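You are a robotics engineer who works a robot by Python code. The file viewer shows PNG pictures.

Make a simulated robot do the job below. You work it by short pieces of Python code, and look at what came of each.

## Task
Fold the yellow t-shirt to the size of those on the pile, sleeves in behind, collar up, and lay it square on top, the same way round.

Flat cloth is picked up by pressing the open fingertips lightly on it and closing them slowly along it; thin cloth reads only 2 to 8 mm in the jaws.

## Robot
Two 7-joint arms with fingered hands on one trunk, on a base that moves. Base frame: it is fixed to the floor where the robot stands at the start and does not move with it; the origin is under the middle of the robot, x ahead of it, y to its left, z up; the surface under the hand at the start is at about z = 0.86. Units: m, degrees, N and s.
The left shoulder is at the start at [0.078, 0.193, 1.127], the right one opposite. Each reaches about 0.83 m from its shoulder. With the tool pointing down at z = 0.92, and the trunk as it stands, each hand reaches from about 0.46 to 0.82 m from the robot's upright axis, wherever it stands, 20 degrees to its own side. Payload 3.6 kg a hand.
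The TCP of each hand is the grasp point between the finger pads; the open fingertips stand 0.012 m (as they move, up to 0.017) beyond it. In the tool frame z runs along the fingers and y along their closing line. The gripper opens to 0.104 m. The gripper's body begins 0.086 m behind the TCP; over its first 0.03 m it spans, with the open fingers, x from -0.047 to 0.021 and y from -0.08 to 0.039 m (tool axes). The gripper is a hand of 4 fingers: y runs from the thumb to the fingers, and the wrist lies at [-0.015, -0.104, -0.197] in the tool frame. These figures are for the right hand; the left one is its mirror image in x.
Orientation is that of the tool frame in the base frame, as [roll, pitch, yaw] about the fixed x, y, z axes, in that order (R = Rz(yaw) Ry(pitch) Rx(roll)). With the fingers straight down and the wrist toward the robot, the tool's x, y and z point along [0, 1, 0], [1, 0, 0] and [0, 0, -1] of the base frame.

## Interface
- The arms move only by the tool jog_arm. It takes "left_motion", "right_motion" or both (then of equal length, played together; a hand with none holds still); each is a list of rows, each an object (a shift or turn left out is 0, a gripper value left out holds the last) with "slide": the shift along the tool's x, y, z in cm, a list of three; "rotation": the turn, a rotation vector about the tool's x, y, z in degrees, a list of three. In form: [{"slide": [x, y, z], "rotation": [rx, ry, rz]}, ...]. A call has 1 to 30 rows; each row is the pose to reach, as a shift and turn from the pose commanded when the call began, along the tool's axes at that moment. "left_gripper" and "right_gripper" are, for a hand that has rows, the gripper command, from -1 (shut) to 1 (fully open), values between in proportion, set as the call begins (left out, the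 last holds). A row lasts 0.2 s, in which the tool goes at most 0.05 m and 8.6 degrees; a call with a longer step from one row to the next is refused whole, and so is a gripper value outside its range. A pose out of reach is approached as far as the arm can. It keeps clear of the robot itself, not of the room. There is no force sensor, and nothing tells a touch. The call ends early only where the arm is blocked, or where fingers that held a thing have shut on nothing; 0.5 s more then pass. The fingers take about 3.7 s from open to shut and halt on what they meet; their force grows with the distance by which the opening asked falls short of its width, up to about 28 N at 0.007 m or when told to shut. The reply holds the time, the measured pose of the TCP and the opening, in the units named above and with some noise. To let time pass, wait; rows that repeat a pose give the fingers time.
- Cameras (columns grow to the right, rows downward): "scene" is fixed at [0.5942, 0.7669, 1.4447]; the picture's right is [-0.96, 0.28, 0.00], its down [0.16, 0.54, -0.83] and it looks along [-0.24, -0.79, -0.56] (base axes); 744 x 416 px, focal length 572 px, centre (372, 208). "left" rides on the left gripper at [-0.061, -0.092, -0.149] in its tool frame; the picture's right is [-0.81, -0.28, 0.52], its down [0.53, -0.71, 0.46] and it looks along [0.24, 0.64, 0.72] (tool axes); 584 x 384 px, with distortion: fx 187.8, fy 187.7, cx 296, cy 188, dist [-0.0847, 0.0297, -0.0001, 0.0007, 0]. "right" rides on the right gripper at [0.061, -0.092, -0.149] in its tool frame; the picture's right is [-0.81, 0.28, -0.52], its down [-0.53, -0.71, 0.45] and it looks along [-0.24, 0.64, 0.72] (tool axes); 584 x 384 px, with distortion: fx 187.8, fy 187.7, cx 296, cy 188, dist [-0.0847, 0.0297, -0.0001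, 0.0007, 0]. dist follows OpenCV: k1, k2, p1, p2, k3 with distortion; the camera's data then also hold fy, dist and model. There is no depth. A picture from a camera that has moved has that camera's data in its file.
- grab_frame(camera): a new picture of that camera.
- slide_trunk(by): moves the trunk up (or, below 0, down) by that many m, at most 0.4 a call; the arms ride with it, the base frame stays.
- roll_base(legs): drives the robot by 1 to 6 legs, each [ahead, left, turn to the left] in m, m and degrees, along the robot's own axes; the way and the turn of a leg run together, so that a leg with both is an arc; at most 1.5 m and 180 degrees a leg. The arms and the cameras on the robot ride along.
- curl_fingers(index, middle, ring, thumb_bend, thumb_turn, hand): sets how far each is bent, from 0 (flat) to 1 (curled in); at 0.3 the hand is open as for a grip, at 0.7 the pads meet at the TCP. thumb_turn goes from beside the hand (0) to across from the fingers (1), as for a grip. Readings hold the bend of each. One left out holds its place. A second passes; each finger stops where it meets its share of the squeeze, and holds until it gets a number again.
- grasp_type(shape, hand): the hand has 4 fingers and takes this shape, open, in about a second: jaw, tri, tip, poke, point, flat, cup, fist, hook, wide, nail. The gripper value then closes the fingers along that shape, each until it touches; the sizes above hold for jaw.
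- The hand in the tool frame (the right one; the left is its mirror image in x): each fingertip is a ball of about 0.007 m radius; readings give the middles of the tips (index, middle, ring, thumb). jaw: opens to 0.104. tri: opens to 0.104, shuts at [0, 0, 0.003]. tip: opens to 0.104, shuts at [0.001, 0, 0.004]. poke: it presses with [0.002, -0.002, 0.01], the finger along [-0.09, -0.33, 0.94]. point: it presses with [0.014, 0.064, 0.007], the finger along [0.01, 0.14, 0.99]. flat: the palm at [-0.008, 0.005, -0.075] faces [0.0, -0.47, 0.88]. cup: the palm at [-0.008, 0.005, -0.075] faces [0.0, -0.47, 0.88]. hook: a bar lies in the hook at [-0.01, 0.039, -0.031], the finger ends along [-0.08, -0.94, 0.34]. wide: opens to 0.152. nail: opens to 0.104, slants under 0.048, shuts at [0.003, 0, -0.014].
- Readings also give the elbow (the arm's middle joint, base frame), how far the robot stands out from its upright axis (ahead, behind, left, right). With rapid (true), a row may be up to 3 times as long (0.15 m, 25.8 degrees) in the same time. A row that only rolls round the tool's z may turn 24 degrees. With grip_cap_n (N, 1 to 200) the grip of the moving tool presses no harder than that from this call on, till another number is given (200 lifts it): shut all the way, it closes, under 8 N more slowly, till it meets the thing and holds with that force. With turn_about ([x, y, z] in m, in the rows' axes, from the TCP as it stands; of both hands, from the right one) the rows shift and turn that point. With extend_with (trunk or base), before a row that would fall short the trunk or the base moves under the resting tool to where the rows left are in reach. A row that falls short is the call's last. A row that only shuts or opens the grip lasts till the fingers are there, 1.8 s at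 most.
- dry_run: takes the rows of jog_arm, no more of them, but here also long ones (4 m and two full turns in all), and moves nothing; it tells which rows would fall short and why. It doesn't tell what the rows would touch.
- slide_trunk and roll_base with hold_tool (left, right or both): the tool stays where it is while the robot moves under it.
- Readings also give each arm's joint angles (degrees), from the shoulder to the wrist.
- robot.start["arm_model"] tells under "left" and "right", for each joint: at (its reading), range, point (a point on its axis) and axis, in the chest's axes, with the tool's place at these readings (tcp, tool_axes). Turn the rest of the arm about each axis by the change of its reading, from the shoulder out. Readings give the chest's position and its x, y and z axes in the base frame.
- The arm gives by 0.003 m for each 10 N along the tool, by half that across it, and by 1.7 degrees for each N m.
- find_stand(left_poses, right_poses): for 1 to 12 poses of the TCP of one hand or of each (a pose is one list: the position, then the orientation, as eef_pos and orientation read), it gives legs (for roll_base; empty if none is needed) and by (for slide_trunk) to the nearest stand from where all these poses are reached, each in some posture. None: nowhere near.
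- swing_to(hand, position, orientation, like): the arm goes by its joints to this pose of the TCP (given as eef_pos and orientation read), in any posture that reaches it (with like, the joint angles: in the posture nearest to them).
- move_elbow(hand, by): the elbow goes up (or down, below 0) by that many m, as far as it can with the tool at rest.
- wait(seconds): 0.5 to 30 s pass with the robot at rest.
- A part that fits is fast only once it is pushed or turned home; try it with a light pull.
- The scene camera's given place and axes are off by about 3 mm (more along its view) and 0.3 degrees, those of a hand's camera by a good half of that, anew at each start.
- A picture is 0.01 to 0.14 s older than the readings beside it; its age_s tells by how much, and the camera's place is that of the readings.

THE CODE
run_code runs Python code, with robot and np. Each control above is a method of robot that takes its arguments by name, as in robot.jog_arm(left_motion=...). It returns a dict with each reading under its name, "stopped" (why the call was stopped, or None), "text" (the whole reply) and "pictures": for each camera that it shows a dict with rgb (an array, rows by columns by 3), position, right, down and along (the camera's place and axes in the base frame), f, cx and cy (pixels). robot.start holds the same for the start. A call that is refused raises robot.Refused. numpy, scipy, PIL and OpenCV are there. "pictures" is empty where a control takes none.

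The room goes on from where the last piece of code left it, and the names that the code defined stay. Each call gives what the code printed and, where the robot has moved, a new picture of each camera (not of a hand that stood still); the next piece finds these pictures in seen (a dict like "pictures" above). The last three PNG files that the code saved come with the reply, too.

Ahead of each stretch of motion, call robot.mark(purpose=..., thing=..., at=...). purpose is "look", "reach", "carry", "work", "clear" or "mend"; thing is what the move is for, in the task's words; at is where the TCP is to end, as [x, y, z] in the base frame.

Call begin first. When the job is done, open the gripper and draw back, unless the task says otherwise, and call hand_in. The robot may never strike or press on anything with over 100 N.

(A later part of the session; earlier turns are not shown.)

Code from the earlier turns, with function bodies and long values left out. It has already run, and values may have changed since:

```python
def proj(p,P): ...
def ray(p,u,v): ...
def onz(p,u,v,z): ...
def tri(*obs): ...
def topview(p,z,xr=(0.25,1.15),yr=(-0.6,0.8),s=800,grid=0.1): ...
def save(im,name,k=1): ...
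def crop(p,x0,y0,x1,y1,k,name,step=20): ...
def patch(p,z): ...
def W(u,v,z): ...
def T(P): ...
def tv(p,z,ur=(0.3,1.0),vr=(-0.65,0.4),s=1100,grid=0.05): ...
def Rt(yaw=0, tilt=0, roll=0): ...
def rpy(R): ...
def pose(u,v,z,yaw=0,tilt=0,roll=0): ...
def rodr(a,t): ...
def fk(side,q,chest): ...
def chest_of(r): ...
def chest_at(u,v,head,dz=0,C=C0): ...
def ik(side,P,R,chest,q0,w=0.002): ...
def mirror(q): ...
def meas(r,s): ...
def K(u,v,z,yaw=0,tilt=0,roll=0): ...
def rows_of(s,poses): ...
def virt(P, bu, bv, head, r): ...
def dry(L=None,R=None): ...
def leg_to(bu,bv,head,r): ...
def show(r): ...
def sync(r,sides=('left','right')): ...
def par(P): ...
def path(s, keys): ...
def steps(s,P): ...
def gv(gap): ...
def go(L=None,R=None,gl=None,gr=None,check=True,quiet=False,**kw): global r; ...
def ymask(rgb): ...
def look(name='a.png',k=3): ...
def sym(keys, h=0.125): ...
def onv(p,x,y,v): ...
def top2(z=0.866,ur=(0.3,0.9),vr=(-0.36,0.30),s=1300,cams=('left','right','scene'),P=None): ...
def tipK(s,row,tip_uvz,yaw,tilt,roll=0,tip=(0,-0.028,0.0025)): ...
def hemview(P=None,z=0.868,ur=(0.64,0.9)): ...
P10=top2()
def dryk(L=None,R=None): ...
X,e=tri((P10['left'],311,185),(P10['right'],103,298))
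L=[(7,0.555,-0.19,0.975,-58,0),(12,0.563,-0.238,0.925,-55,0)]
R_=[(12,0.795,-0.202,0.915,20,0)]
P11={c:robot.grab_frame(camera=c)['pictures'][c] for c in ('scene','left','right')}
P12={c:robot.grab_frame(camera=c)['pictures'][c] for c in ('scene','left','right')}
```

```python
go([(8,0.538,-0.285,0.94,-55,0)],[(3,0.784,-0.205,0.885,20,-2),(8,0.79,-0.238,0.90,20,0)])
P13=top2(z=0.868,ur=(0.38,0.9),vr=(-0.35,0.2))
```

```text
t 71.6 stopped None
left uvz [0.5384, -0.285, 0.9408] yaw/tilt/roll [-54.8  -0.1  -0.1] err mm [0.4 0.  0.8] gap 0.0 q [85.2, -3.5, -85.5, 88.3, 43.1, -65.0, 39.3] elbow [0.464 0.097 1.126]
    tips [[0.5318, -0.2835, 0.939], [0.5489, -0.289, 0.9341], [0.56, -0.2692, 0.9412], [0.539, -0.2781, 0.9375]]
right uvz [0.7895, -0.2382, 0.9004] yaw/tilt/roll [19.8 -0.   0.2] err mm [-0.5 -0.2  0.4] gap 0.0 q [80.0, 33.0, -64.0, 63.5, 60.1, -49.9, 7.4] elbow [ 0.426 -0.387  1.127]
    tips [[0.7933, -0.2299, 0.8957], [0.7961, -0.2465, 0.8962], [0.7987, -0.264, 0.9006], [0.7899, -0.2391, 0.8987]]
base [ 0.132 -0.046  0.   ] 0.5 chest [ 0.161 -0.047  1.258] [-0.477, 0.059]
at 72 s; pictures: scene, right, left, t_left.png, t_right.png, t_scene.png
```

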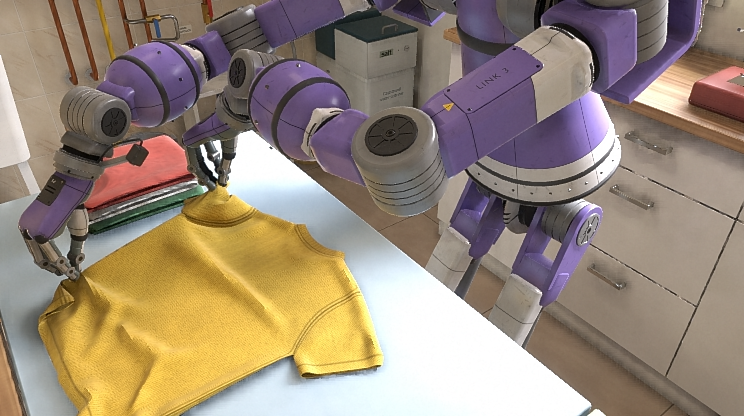

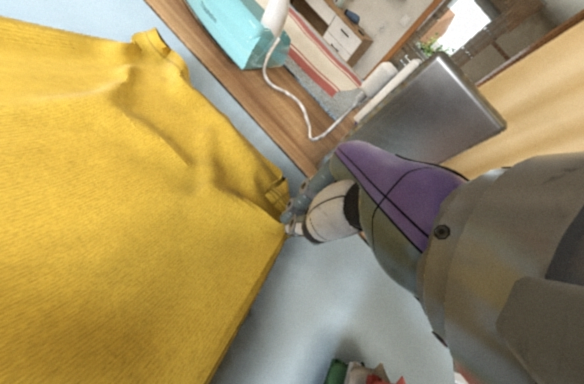

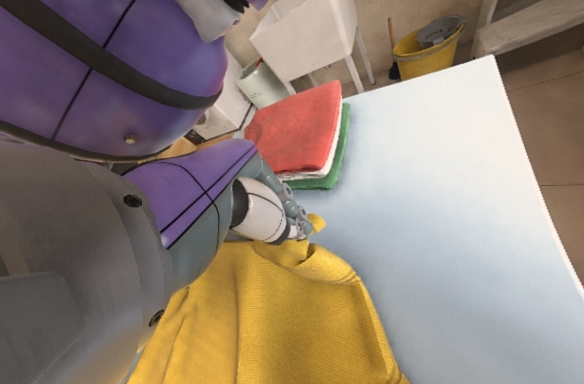

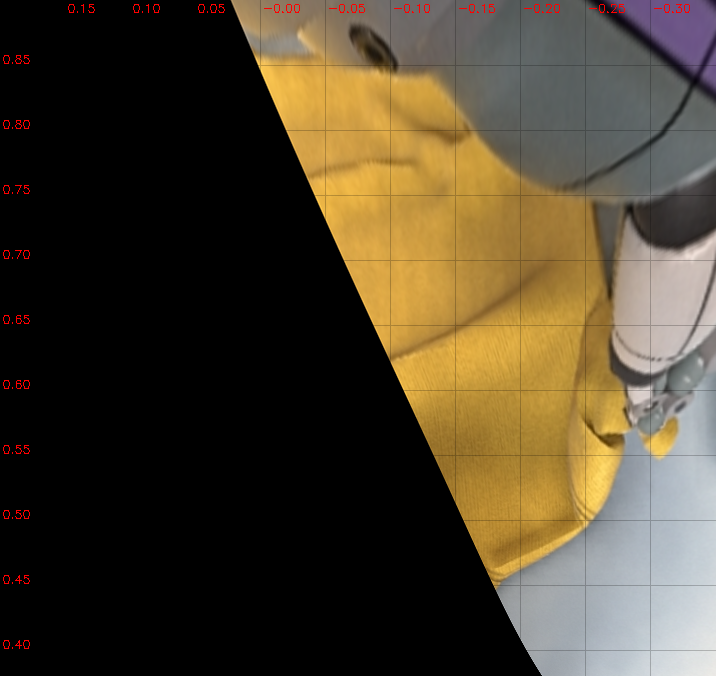

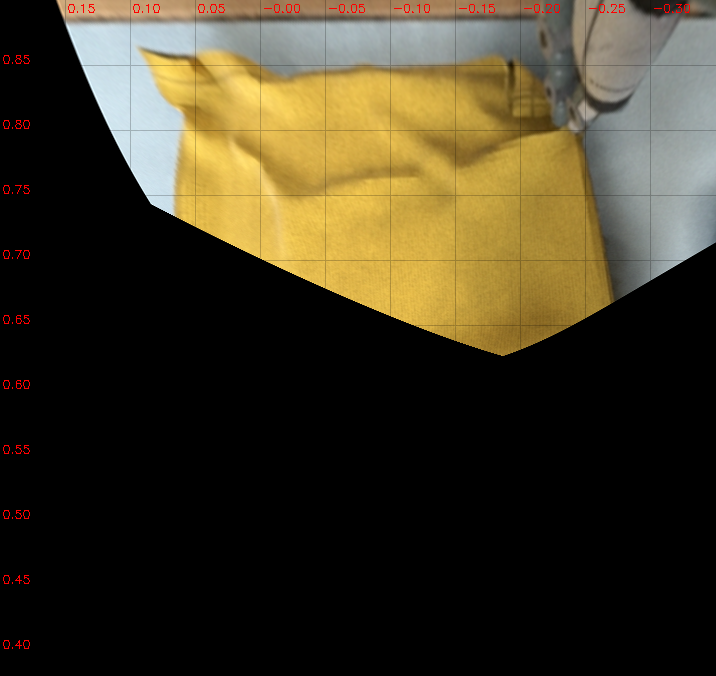

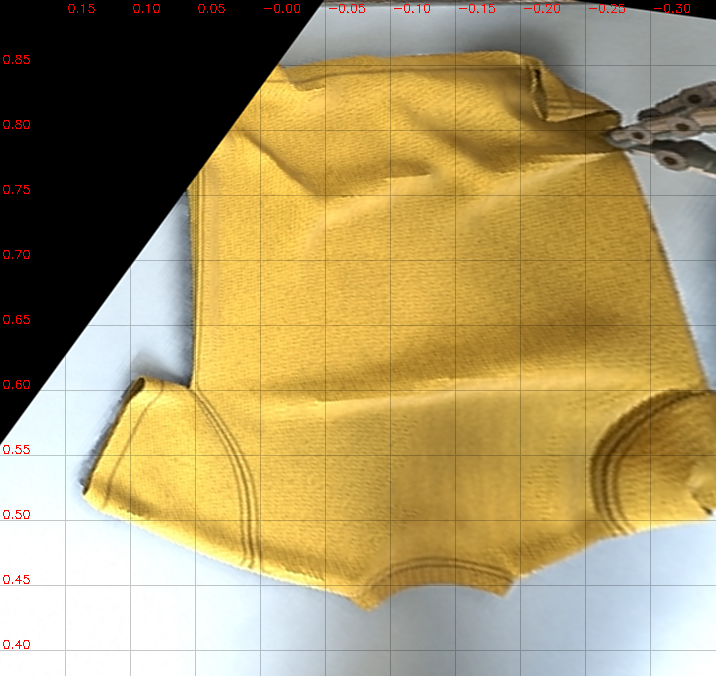

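```python
L=[(5,0.538,-0.237,0.972,-59,6),(10,0.54,-0.172,0.968,-63,15),(15,0.542,-0.122,0.928,-66,23)]
R_=[(5,0.79,-0.215,0.923,20,0,-6),(10,0.79,-0.18,0.928,20,0,-14),(15,0.79,-0.148,0.907,20,0,-21)]
go(L,R_)
P14=top2(z=0.868,ur=(0.38,0.9),vr=(-0.35,0.2))
```

```text
t 75.2 stopped None
left uvz [0.5419, -0.1224, 0.9283] yaw/tilt/roll [-65.9  23.1   0. ] err mm [-0.1 -0.4  0.3] gap 0.0 q [74.2, 38.4, -85.1, 115.5, 37.2, -28.3, 24.1] elbow [0.397 0.316 1.103]
    tips [[0.5362, -0.1207, 0.9247], [0.5508, -0.1302, 0.9263], [0.5662, -0.111, 0.9285], [0.5446, -0.1171, 0.924]]
right uvz [0.7898, -0.1488, 0.9073] yaw/tilt/roll [ 20.   -0.1 -21.1] err mm [-0.2 -0.8  0.3] gap 0.0 q [83.0, 19.7, -73.8, 68.9, 28.8, -63.2, 28.7] elbow [ 0.455 -0.319  1.124]
    tips [[0.7943, -0.1425, 0.9006], [0.7968, -0.1579, 0.907], [0.7985, -0.1727, 0.9174], [0.7905, -0.1502, 0.9061]]
base [ 0.132 -0.046  0.   ] 0.5 chest [ 0.161 -0.047  1.258] [-0.477, 0.059]
at 75 s; pictures: scene, right, left, t_left.png, t_right.png, t_scene.png
```

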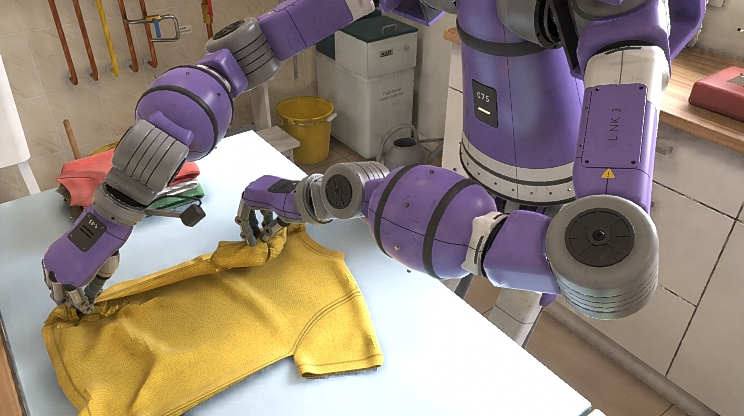

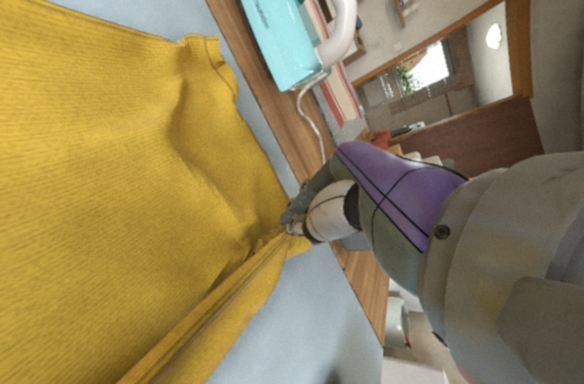

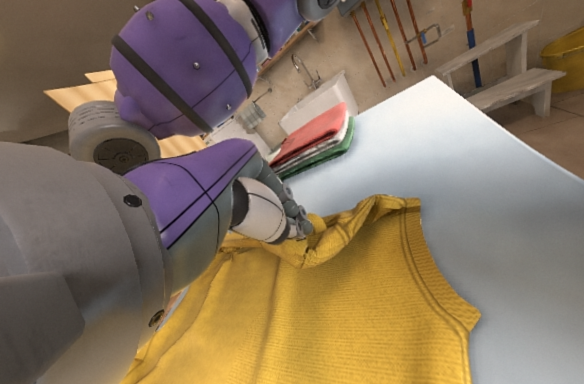

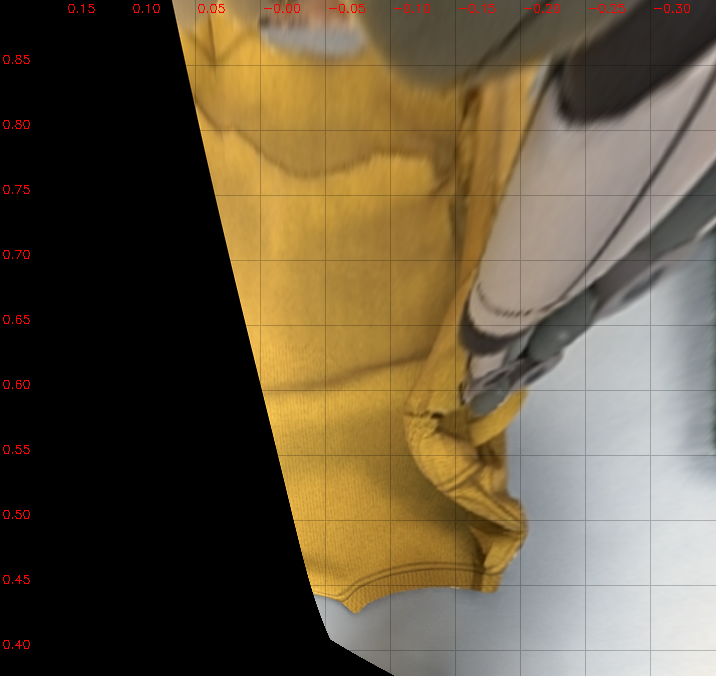

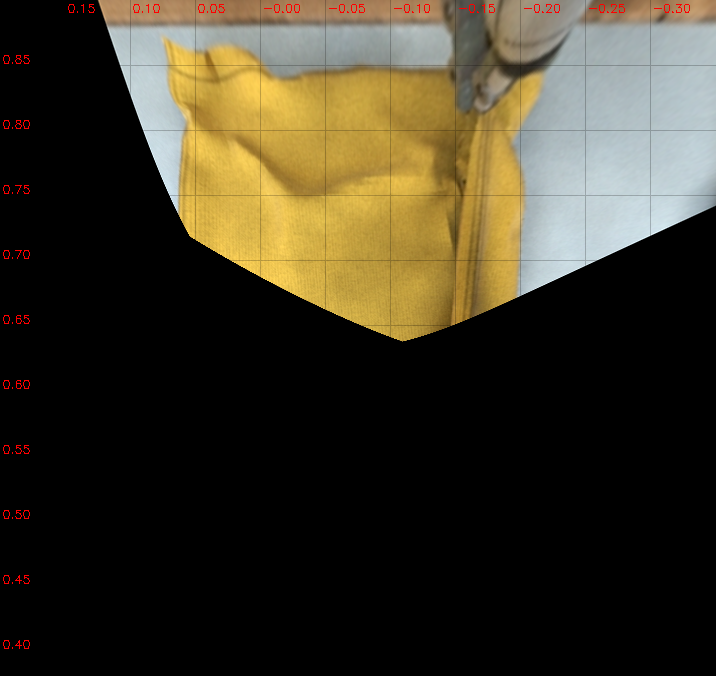

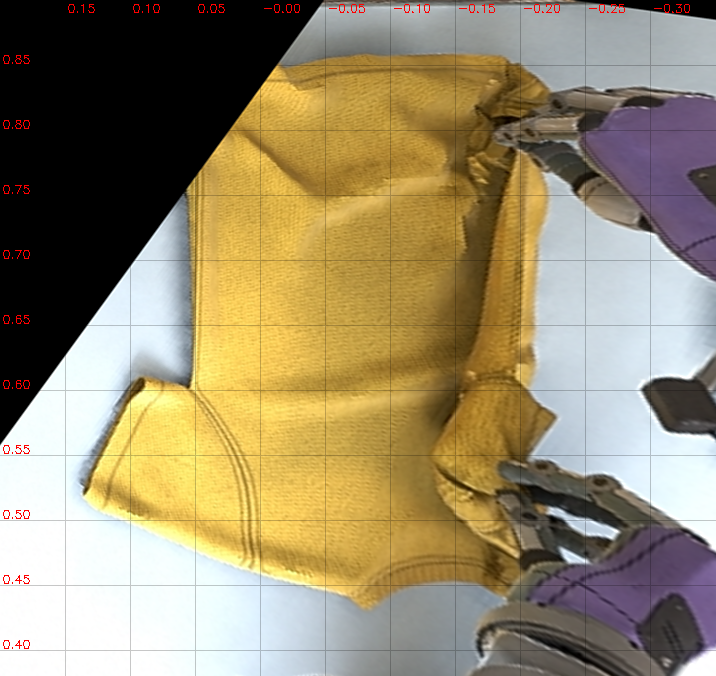

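```python
crop(P14['left'],200,160,500,360,4,'a.png',10); crop(P14['scene'],30,190,380,370,3.5,'b.png'); crop(P14['right'],100,140,400,384,4,'c.png',10)
```

```text
at 75 s; pictures: a.png, b.png, c.png
```

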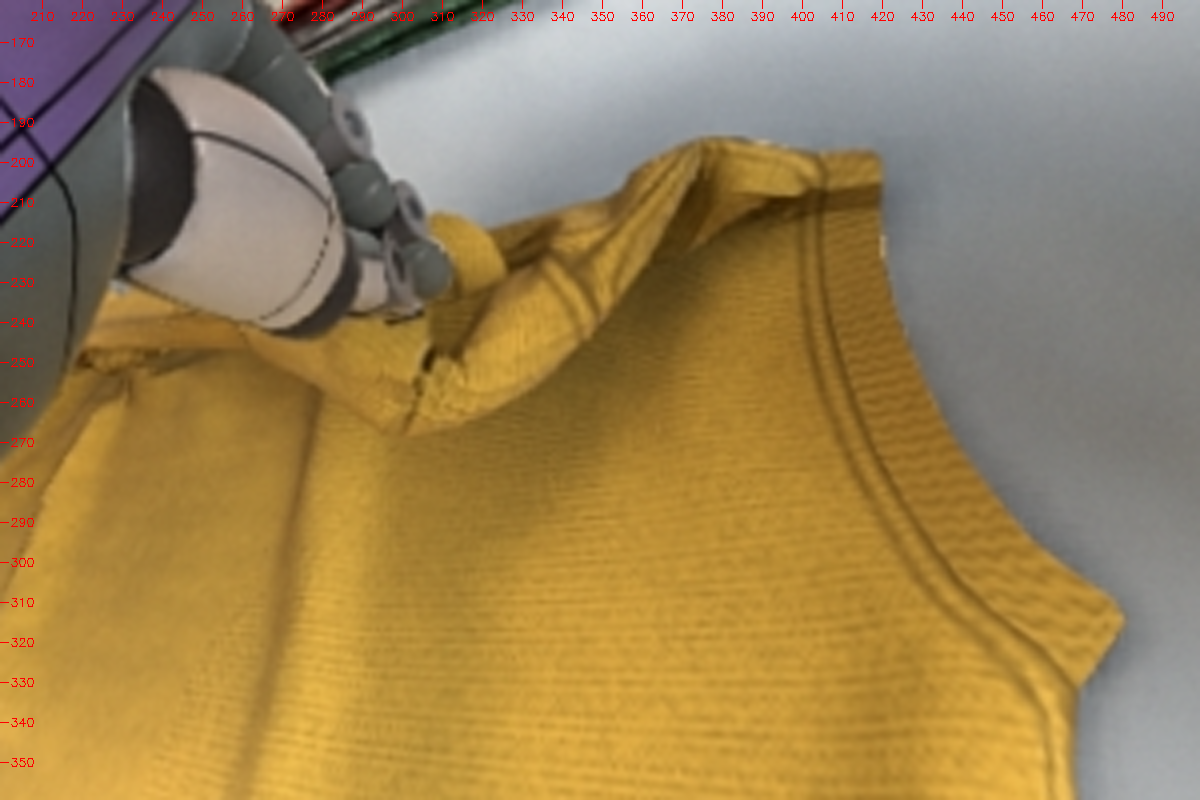

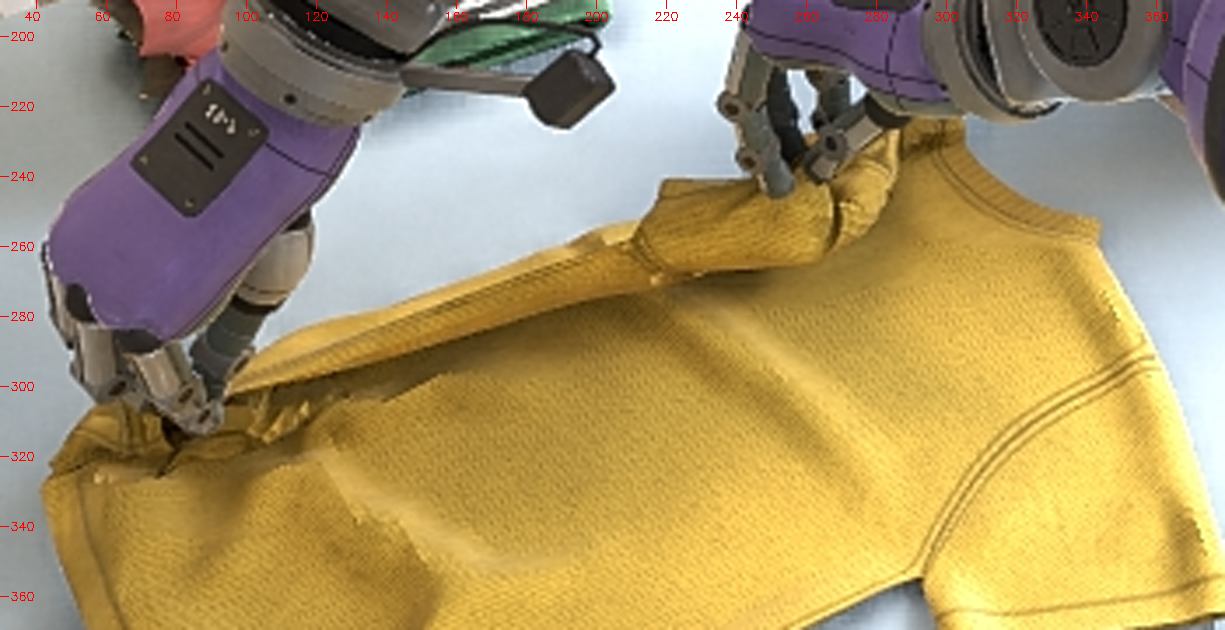

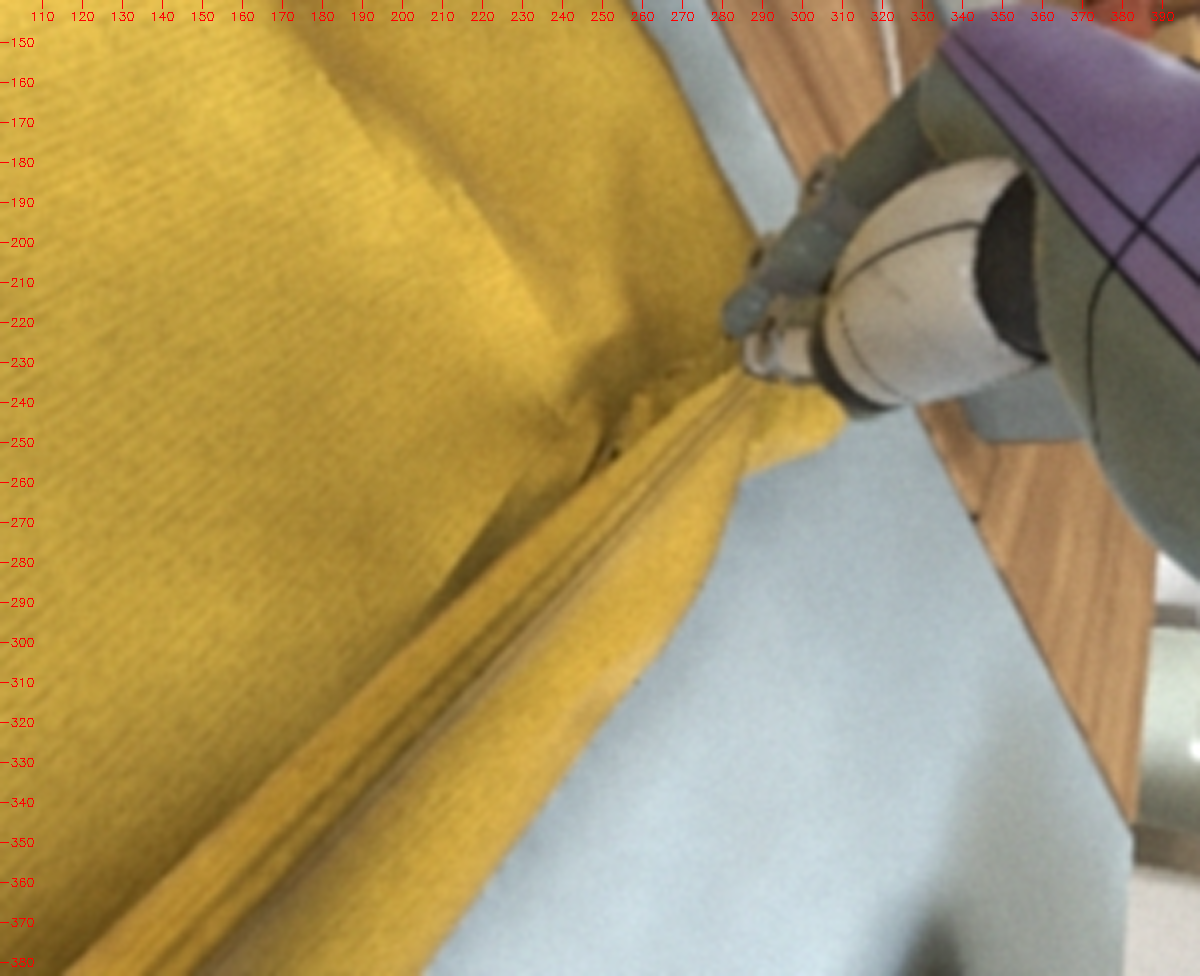

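```python
L=[(4,0.544,-0.10,0.921,-70,32),(9,0.547,-0.08,0.903,-74,42)]
R_=[(4,0.791,-0.134,0.899,20,0,-25),(9,0.792,-0.124,0.885,20,0,-30)]
go(L,R_)
P15=top2(z=0.872,ur=(0.38,0.9),vr=(-0.3,0.2),cams=('right','scene'))
crop(seen['left'] if False else robot.grab_frame(camera='left')['pictures']['left'],200,130,520,360,4,'a.png',10)
```

```text
t 77.6 stopped None
left uvz [0.5473, -0.0806, 0.9032] yaw/tilt/roll [-74.2  41.9   0.1] err mm [ 0.3 -0.6  0.2] gap 0.0 q [80.4, 44.8, -104.8, 102.1, 39.8, 17.8, 17.3] elbow [0.388 0.345 1.128]
    tips [[0.5423, -0.0794, 0.8985], [0.5547, -0.0913, 0.9049], [0.5729, -0.0727, 0.9033], [0.5511, -0.0772, 0.8979]]
right uvz [0.7917, -0.1238, 0.8853] yaw/tilt/roll [ 20.1  -0.2 -30. ] err mm [-0.3  0.2  0.3] gap 0.0 q [82.2, 11.9, -78.4, 62.1, 19.1, -65.2, 32.0] elbow [ 0.459 -0.276  1.115]
    tips [[0.7966, -0.1185, 0.878], [0.7986, -0.1328, 0.8867], [0.7997, -0.1459, 0.8993], [0.7943, -0.1255, 0.8842]]
base [ 0.132 -0.046  0.   ] 0.5 chest [ 0.161 -0.047  1.258] [-0.477, 0.059]
at 78 s; pictures: scene, right, left, t_right.png, t_scene.png, a.png
```

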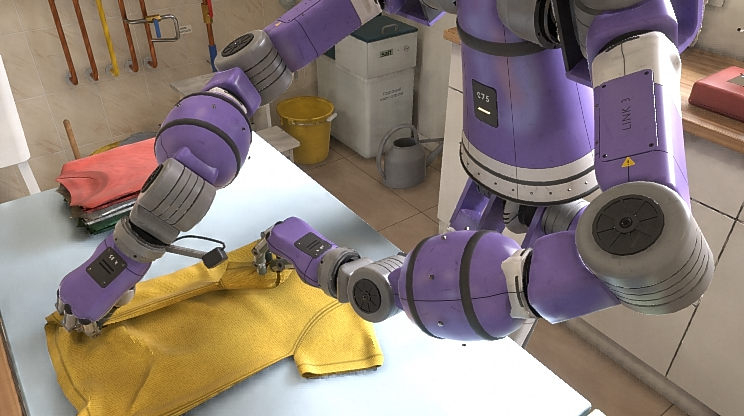

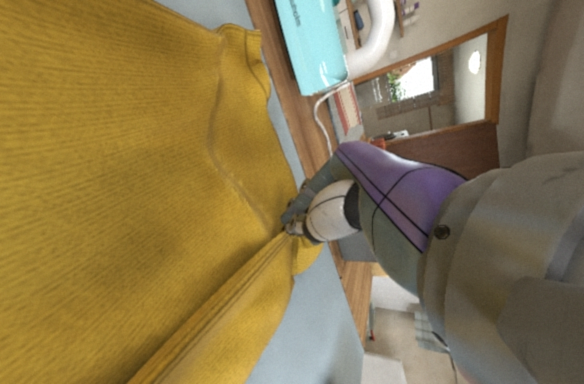

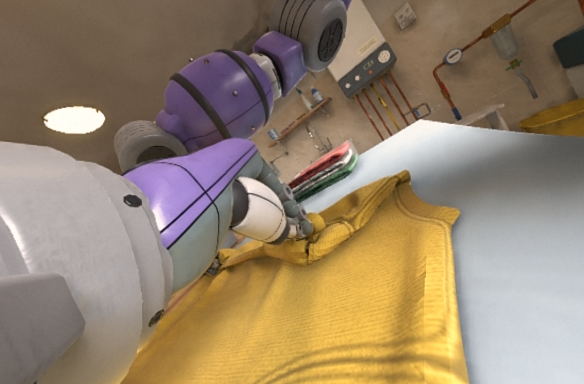

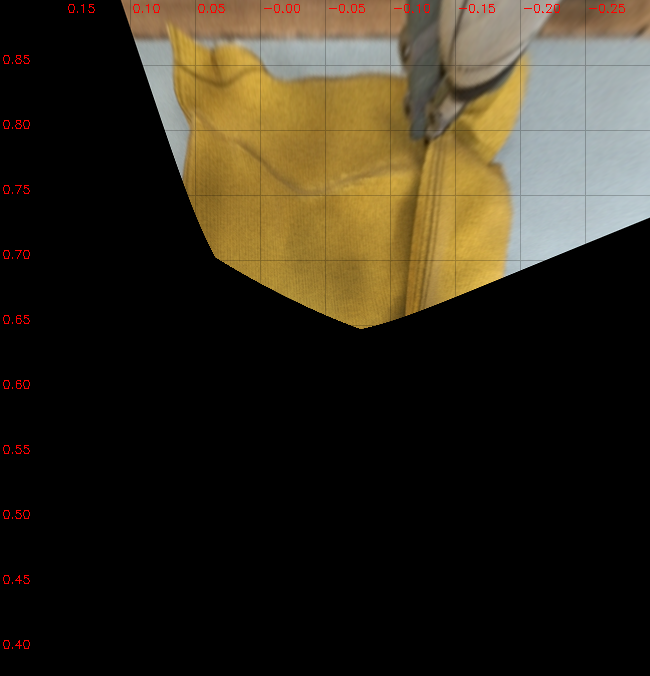

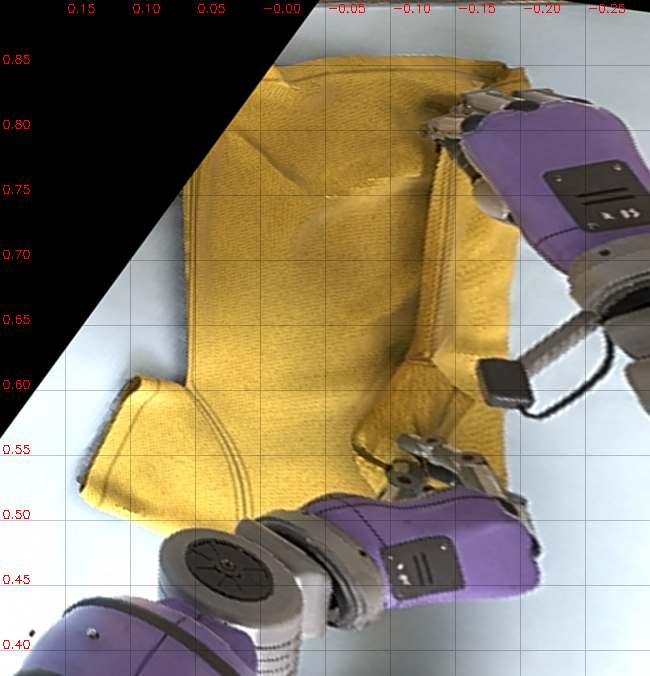

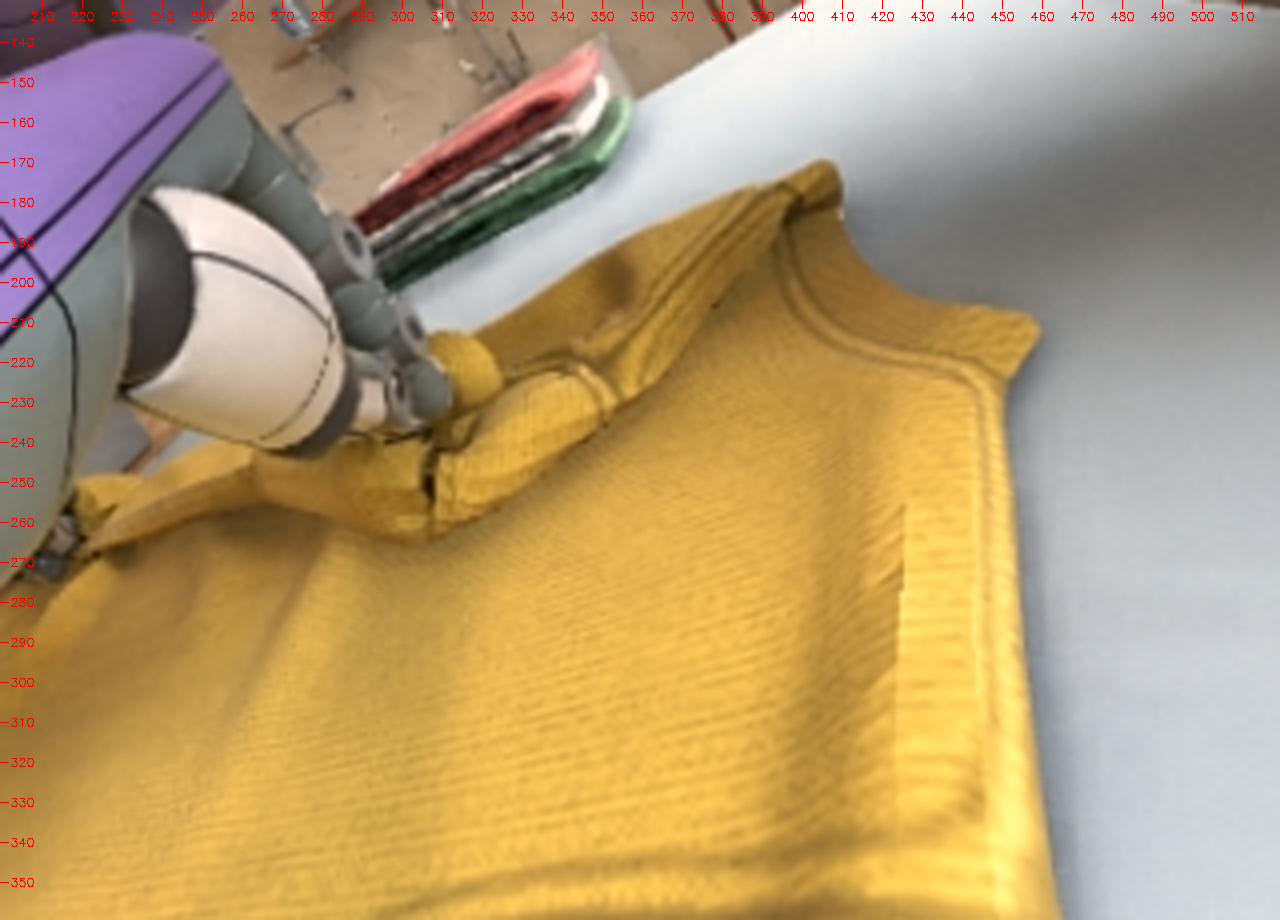

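```python
L=[(8,0.522,-0.118,0.893,-72,30)]
R_=[(8,0.789,-0.131,0.883,20,0,-26)]
go(L,R_)
P16=top2(z=0.872,ur=(0.38,0.9),vr=(-0.3,0.2),cams=('left','scene'))
crop(P16['left'],200,130,520,360,4,'a.png',10)
```

```text
t 79.7 stopped None
left uvz [0.5228, -0.1184, 0.8934] yaw/tilt/roll [-72.   30.1   0.2] err mm [ 0.8 -0.4  0.4] gap 0.0 q [70.9, 40.7, -90.5, 110.5, 40.0, -10.4, 13.6] elbow [0.381 0.327 1.093]
    tips [[0.5174, -0.1165, 0.8893], [0.5306, -0.1289, 0.8925], [0.5481, -0.1095, 0.8936], [0.5261, -0.1139, 0.8886]]
right uvz [0.7889, -0.1308, 0.8835] yaw/tilt/roll [ 20.1  -0.2 -26.1] err mm [-0.1  0.2  0.5] gap 0.0 q [82.4, 14.7, -78.2, 64.2, 23.0, -63.1, 32.2] elbow [ 0.458 -0.293  1.117]
    tips [[0.7936, -0.1251, 0.8764], [0.7958, -0.1399, 0.8842], [0.7972, -0.1538, 0.8958], [0.7915, -0.1324, 0.8822]]
base [ 0.132 -0.046  0.   ] 0.5 chest [ 0.161 -0.047  1.258] [-0.477, 0.059]
at 80 s; pictures: scene, right, left, t_left.png, t_scene.png, a.png
```

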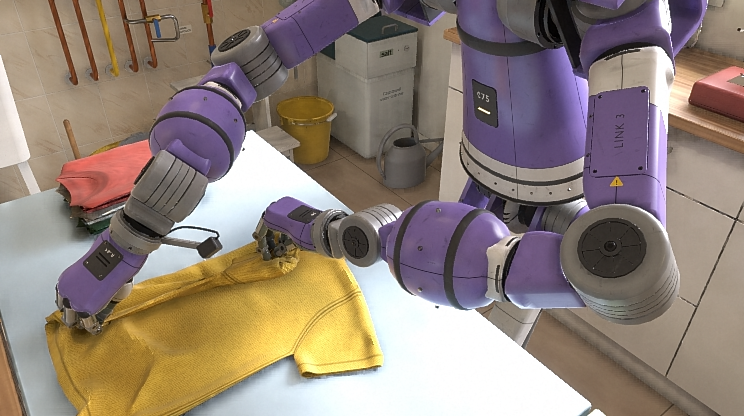

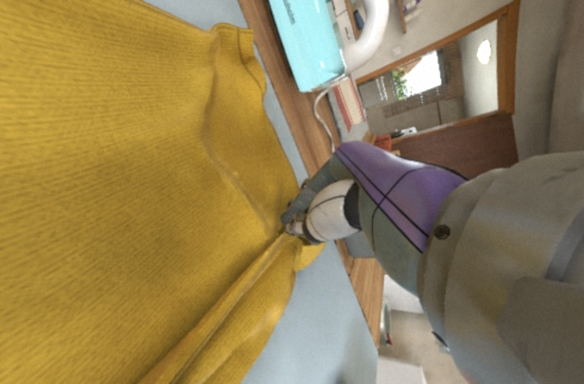

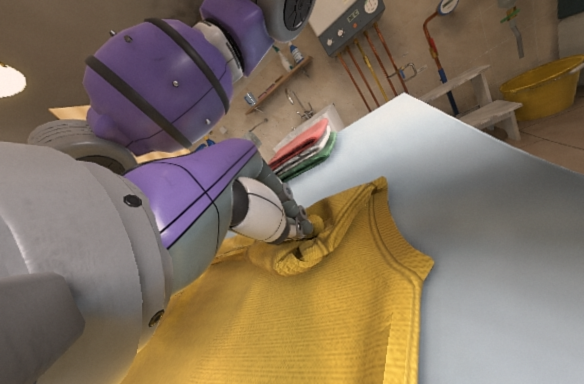

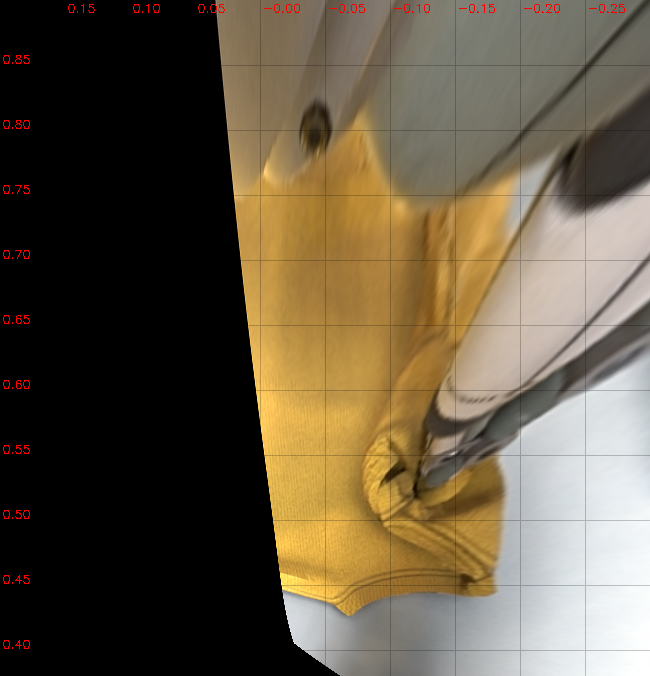

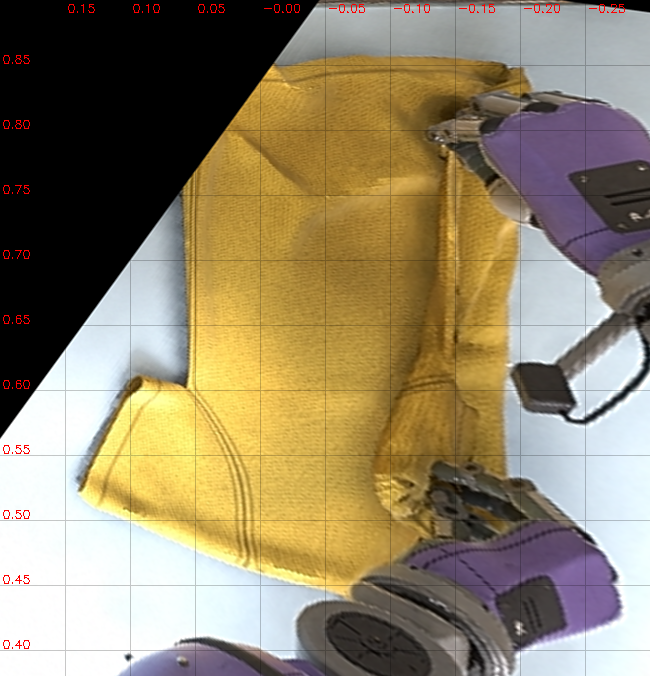

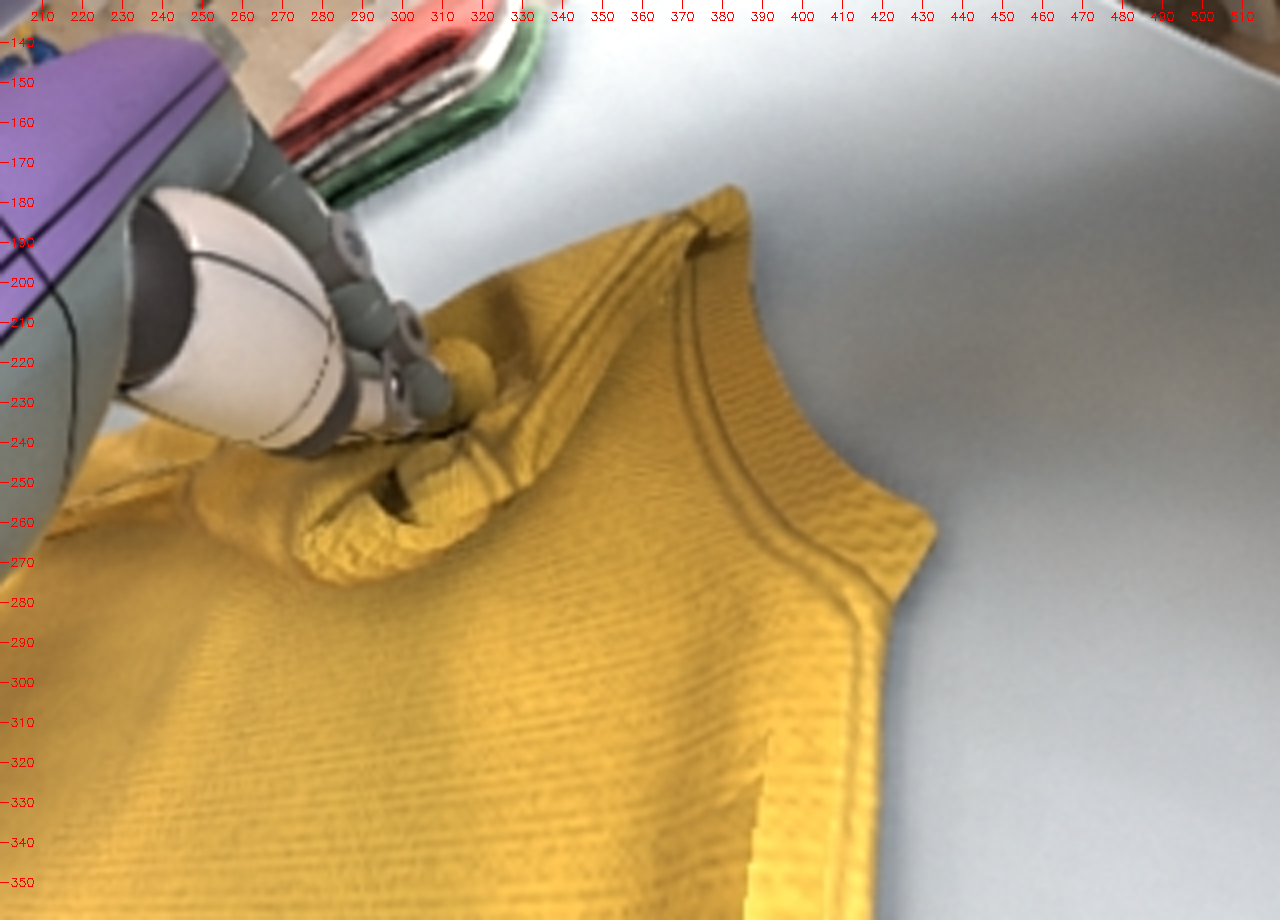

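```python
robot.mark(purpose="mend",thing="bunched right sleeve of the yellow t-shirt",at=[float(x) for x in W(0.535,-0.275,0.89)])
go(None,[(4,0.789,-0.131,0.886,20,0,-24),(9,0.785,-0.15,0.95,20,0,-12),(15,0.73,-0.30,1.02,30,0,0),(19,0.68,-0.39,1.04,35,0,0)],gr=0.028)
P17=top2(z=0.872,ur=(0.38,0.9),vr=(-0.3,0.2),cams=('right','scene'))
```

```text
t 84.0 stopped None
left uvz [0.5225, -0.1181, 0.8933] yaw/tilt/roll [-72.1  30.1   0.1] err mm [ 0.5 -0.1  0.3] gap 0.0 q [70.8, 40.7, -90.6, 110.5, 40.1, -10.3, 13.6] elbow [0.381 0.327 1.093]
    tips [[0.5164, -0.1154, 0.8895], [0.5303, -0.1286, 0.8924], [0.5478, -0.1093, 0.8935], [0.5258, -0.1136, 0.8885]]
right uvz [0.68, -0.3901, 1.0401] yaw/tilt/roll [34.8  0.  -0.1] err mm [-0.  -0.1  0.1] gap 0.0285 q [80.1, 64.9, -52.0, 86.2, 89.4, -65.2, -20.5] elbow [ 0.321 -0.513  1.193]
    tips [[0.6949, -0.3733, 1.0363], [0.7036, -0.3868, 1.0364], [0.7124, -0.4006, 1.0399], [0.6618, -0.4035, 1.0374]]
base [ 0.132 -0.046  0.   ] 0.5 chest [ 0.161 -0.047  1.259] [-0.477, 0.059]
at 85 s; pictures: scene, right, t_right.png, t_scene.png
```

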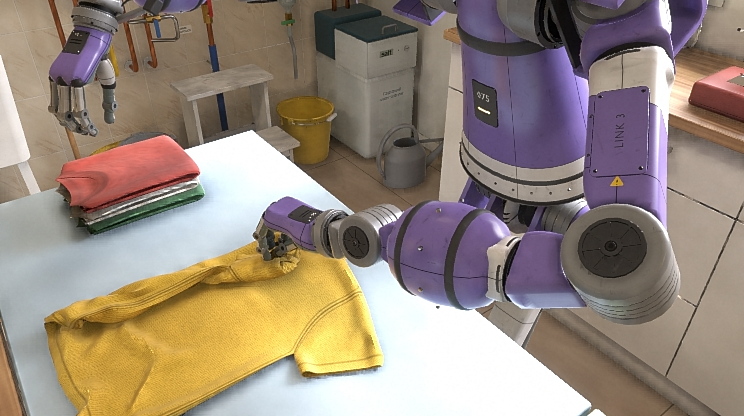

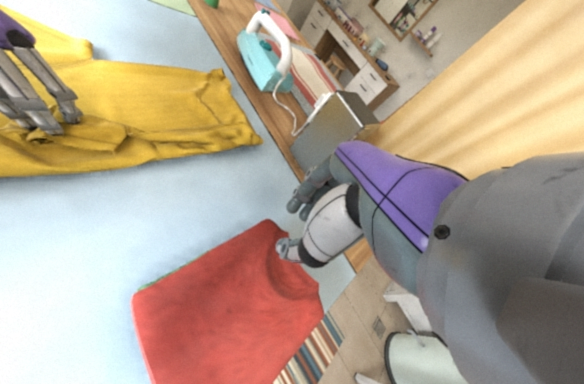

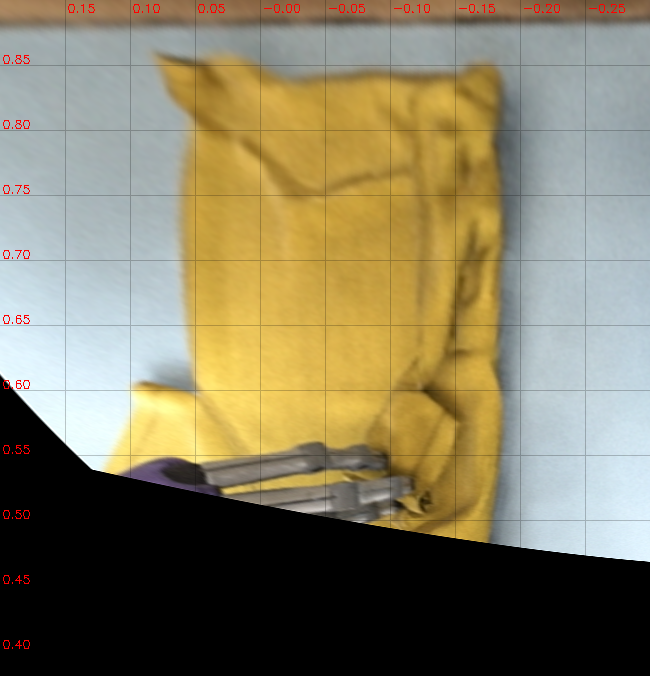

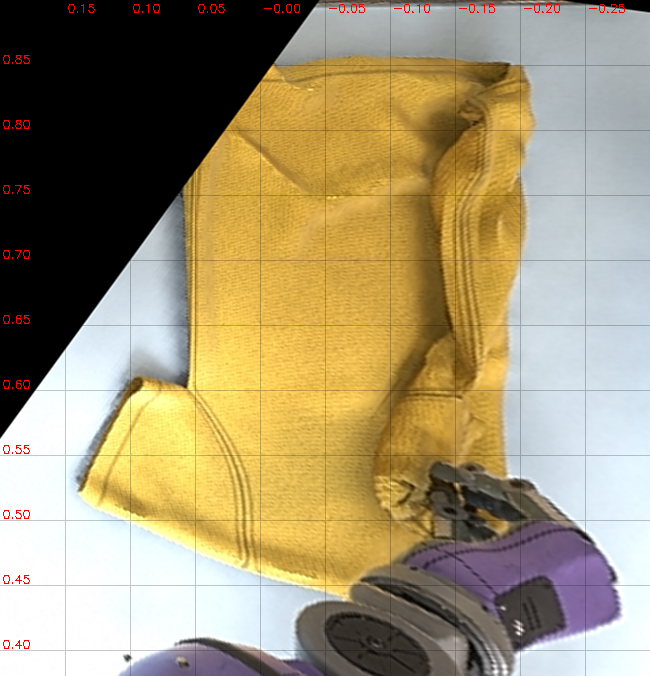

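```python
L=[(5,0.526,-0.155,0.945,-66,20),(10,0.532,-0.22,0.948,-58,8),(16,0.538,-0.268,0.895,-52,0)]
go(L,None)
P18=top2(z=0.872,ur=(0.38,0.9),vr=(-0.36,0.2),cams=('right','scene'))
crop(robot.grab_frame(camera='left')['pictures']['left'],200,130,520,384,4,'a.png',10)
```

```text
t 90.0 stopped None
left uvz [0.5378, -0.2684, 0.895] yaw/tilt/roll [-51.9  -0.    0. ] err mm [-0.2 -0.4  0. ] gap 0.0 q [74.6, -1.4, -82.4, 88.3, 33.4, -65.5, 37.2] elbow [0.438 0.109 1.078]
    tips [[0.5304, -0.2669, 0.8939], [0.5486, -0.2749, 0.8877], [0.5586, -0.2515, 0.8954], [0.5407, -0.2632, 0.8923]]
right uvz [0.6802, -0.3899, 1.0404] yaw/tilt/roll [34.8 -0.1 -0.1] err mm [0.2 0.1 0.4] gap 0.0285 q [80.2, 64.8, -52.0, 86.2, 89.4, -65.2, -20.5] elbow [ 0.321 -0.513  1.193]
    tips [[0.695, -0.3731, 1.0366], [0.7037, -0.3867, 1.0367], [0.7125, -0.4004, 1.0402], [0.6619, -0.4033, 1.0377]]
base [ 0.132 -0.046  0.   ] 0.5 chest [ 0.161 -0.047  1.259] [-0.477, 0.059]
at 90 s; pictures: scene, left, t_right.png, t_scene.png, a.png
```

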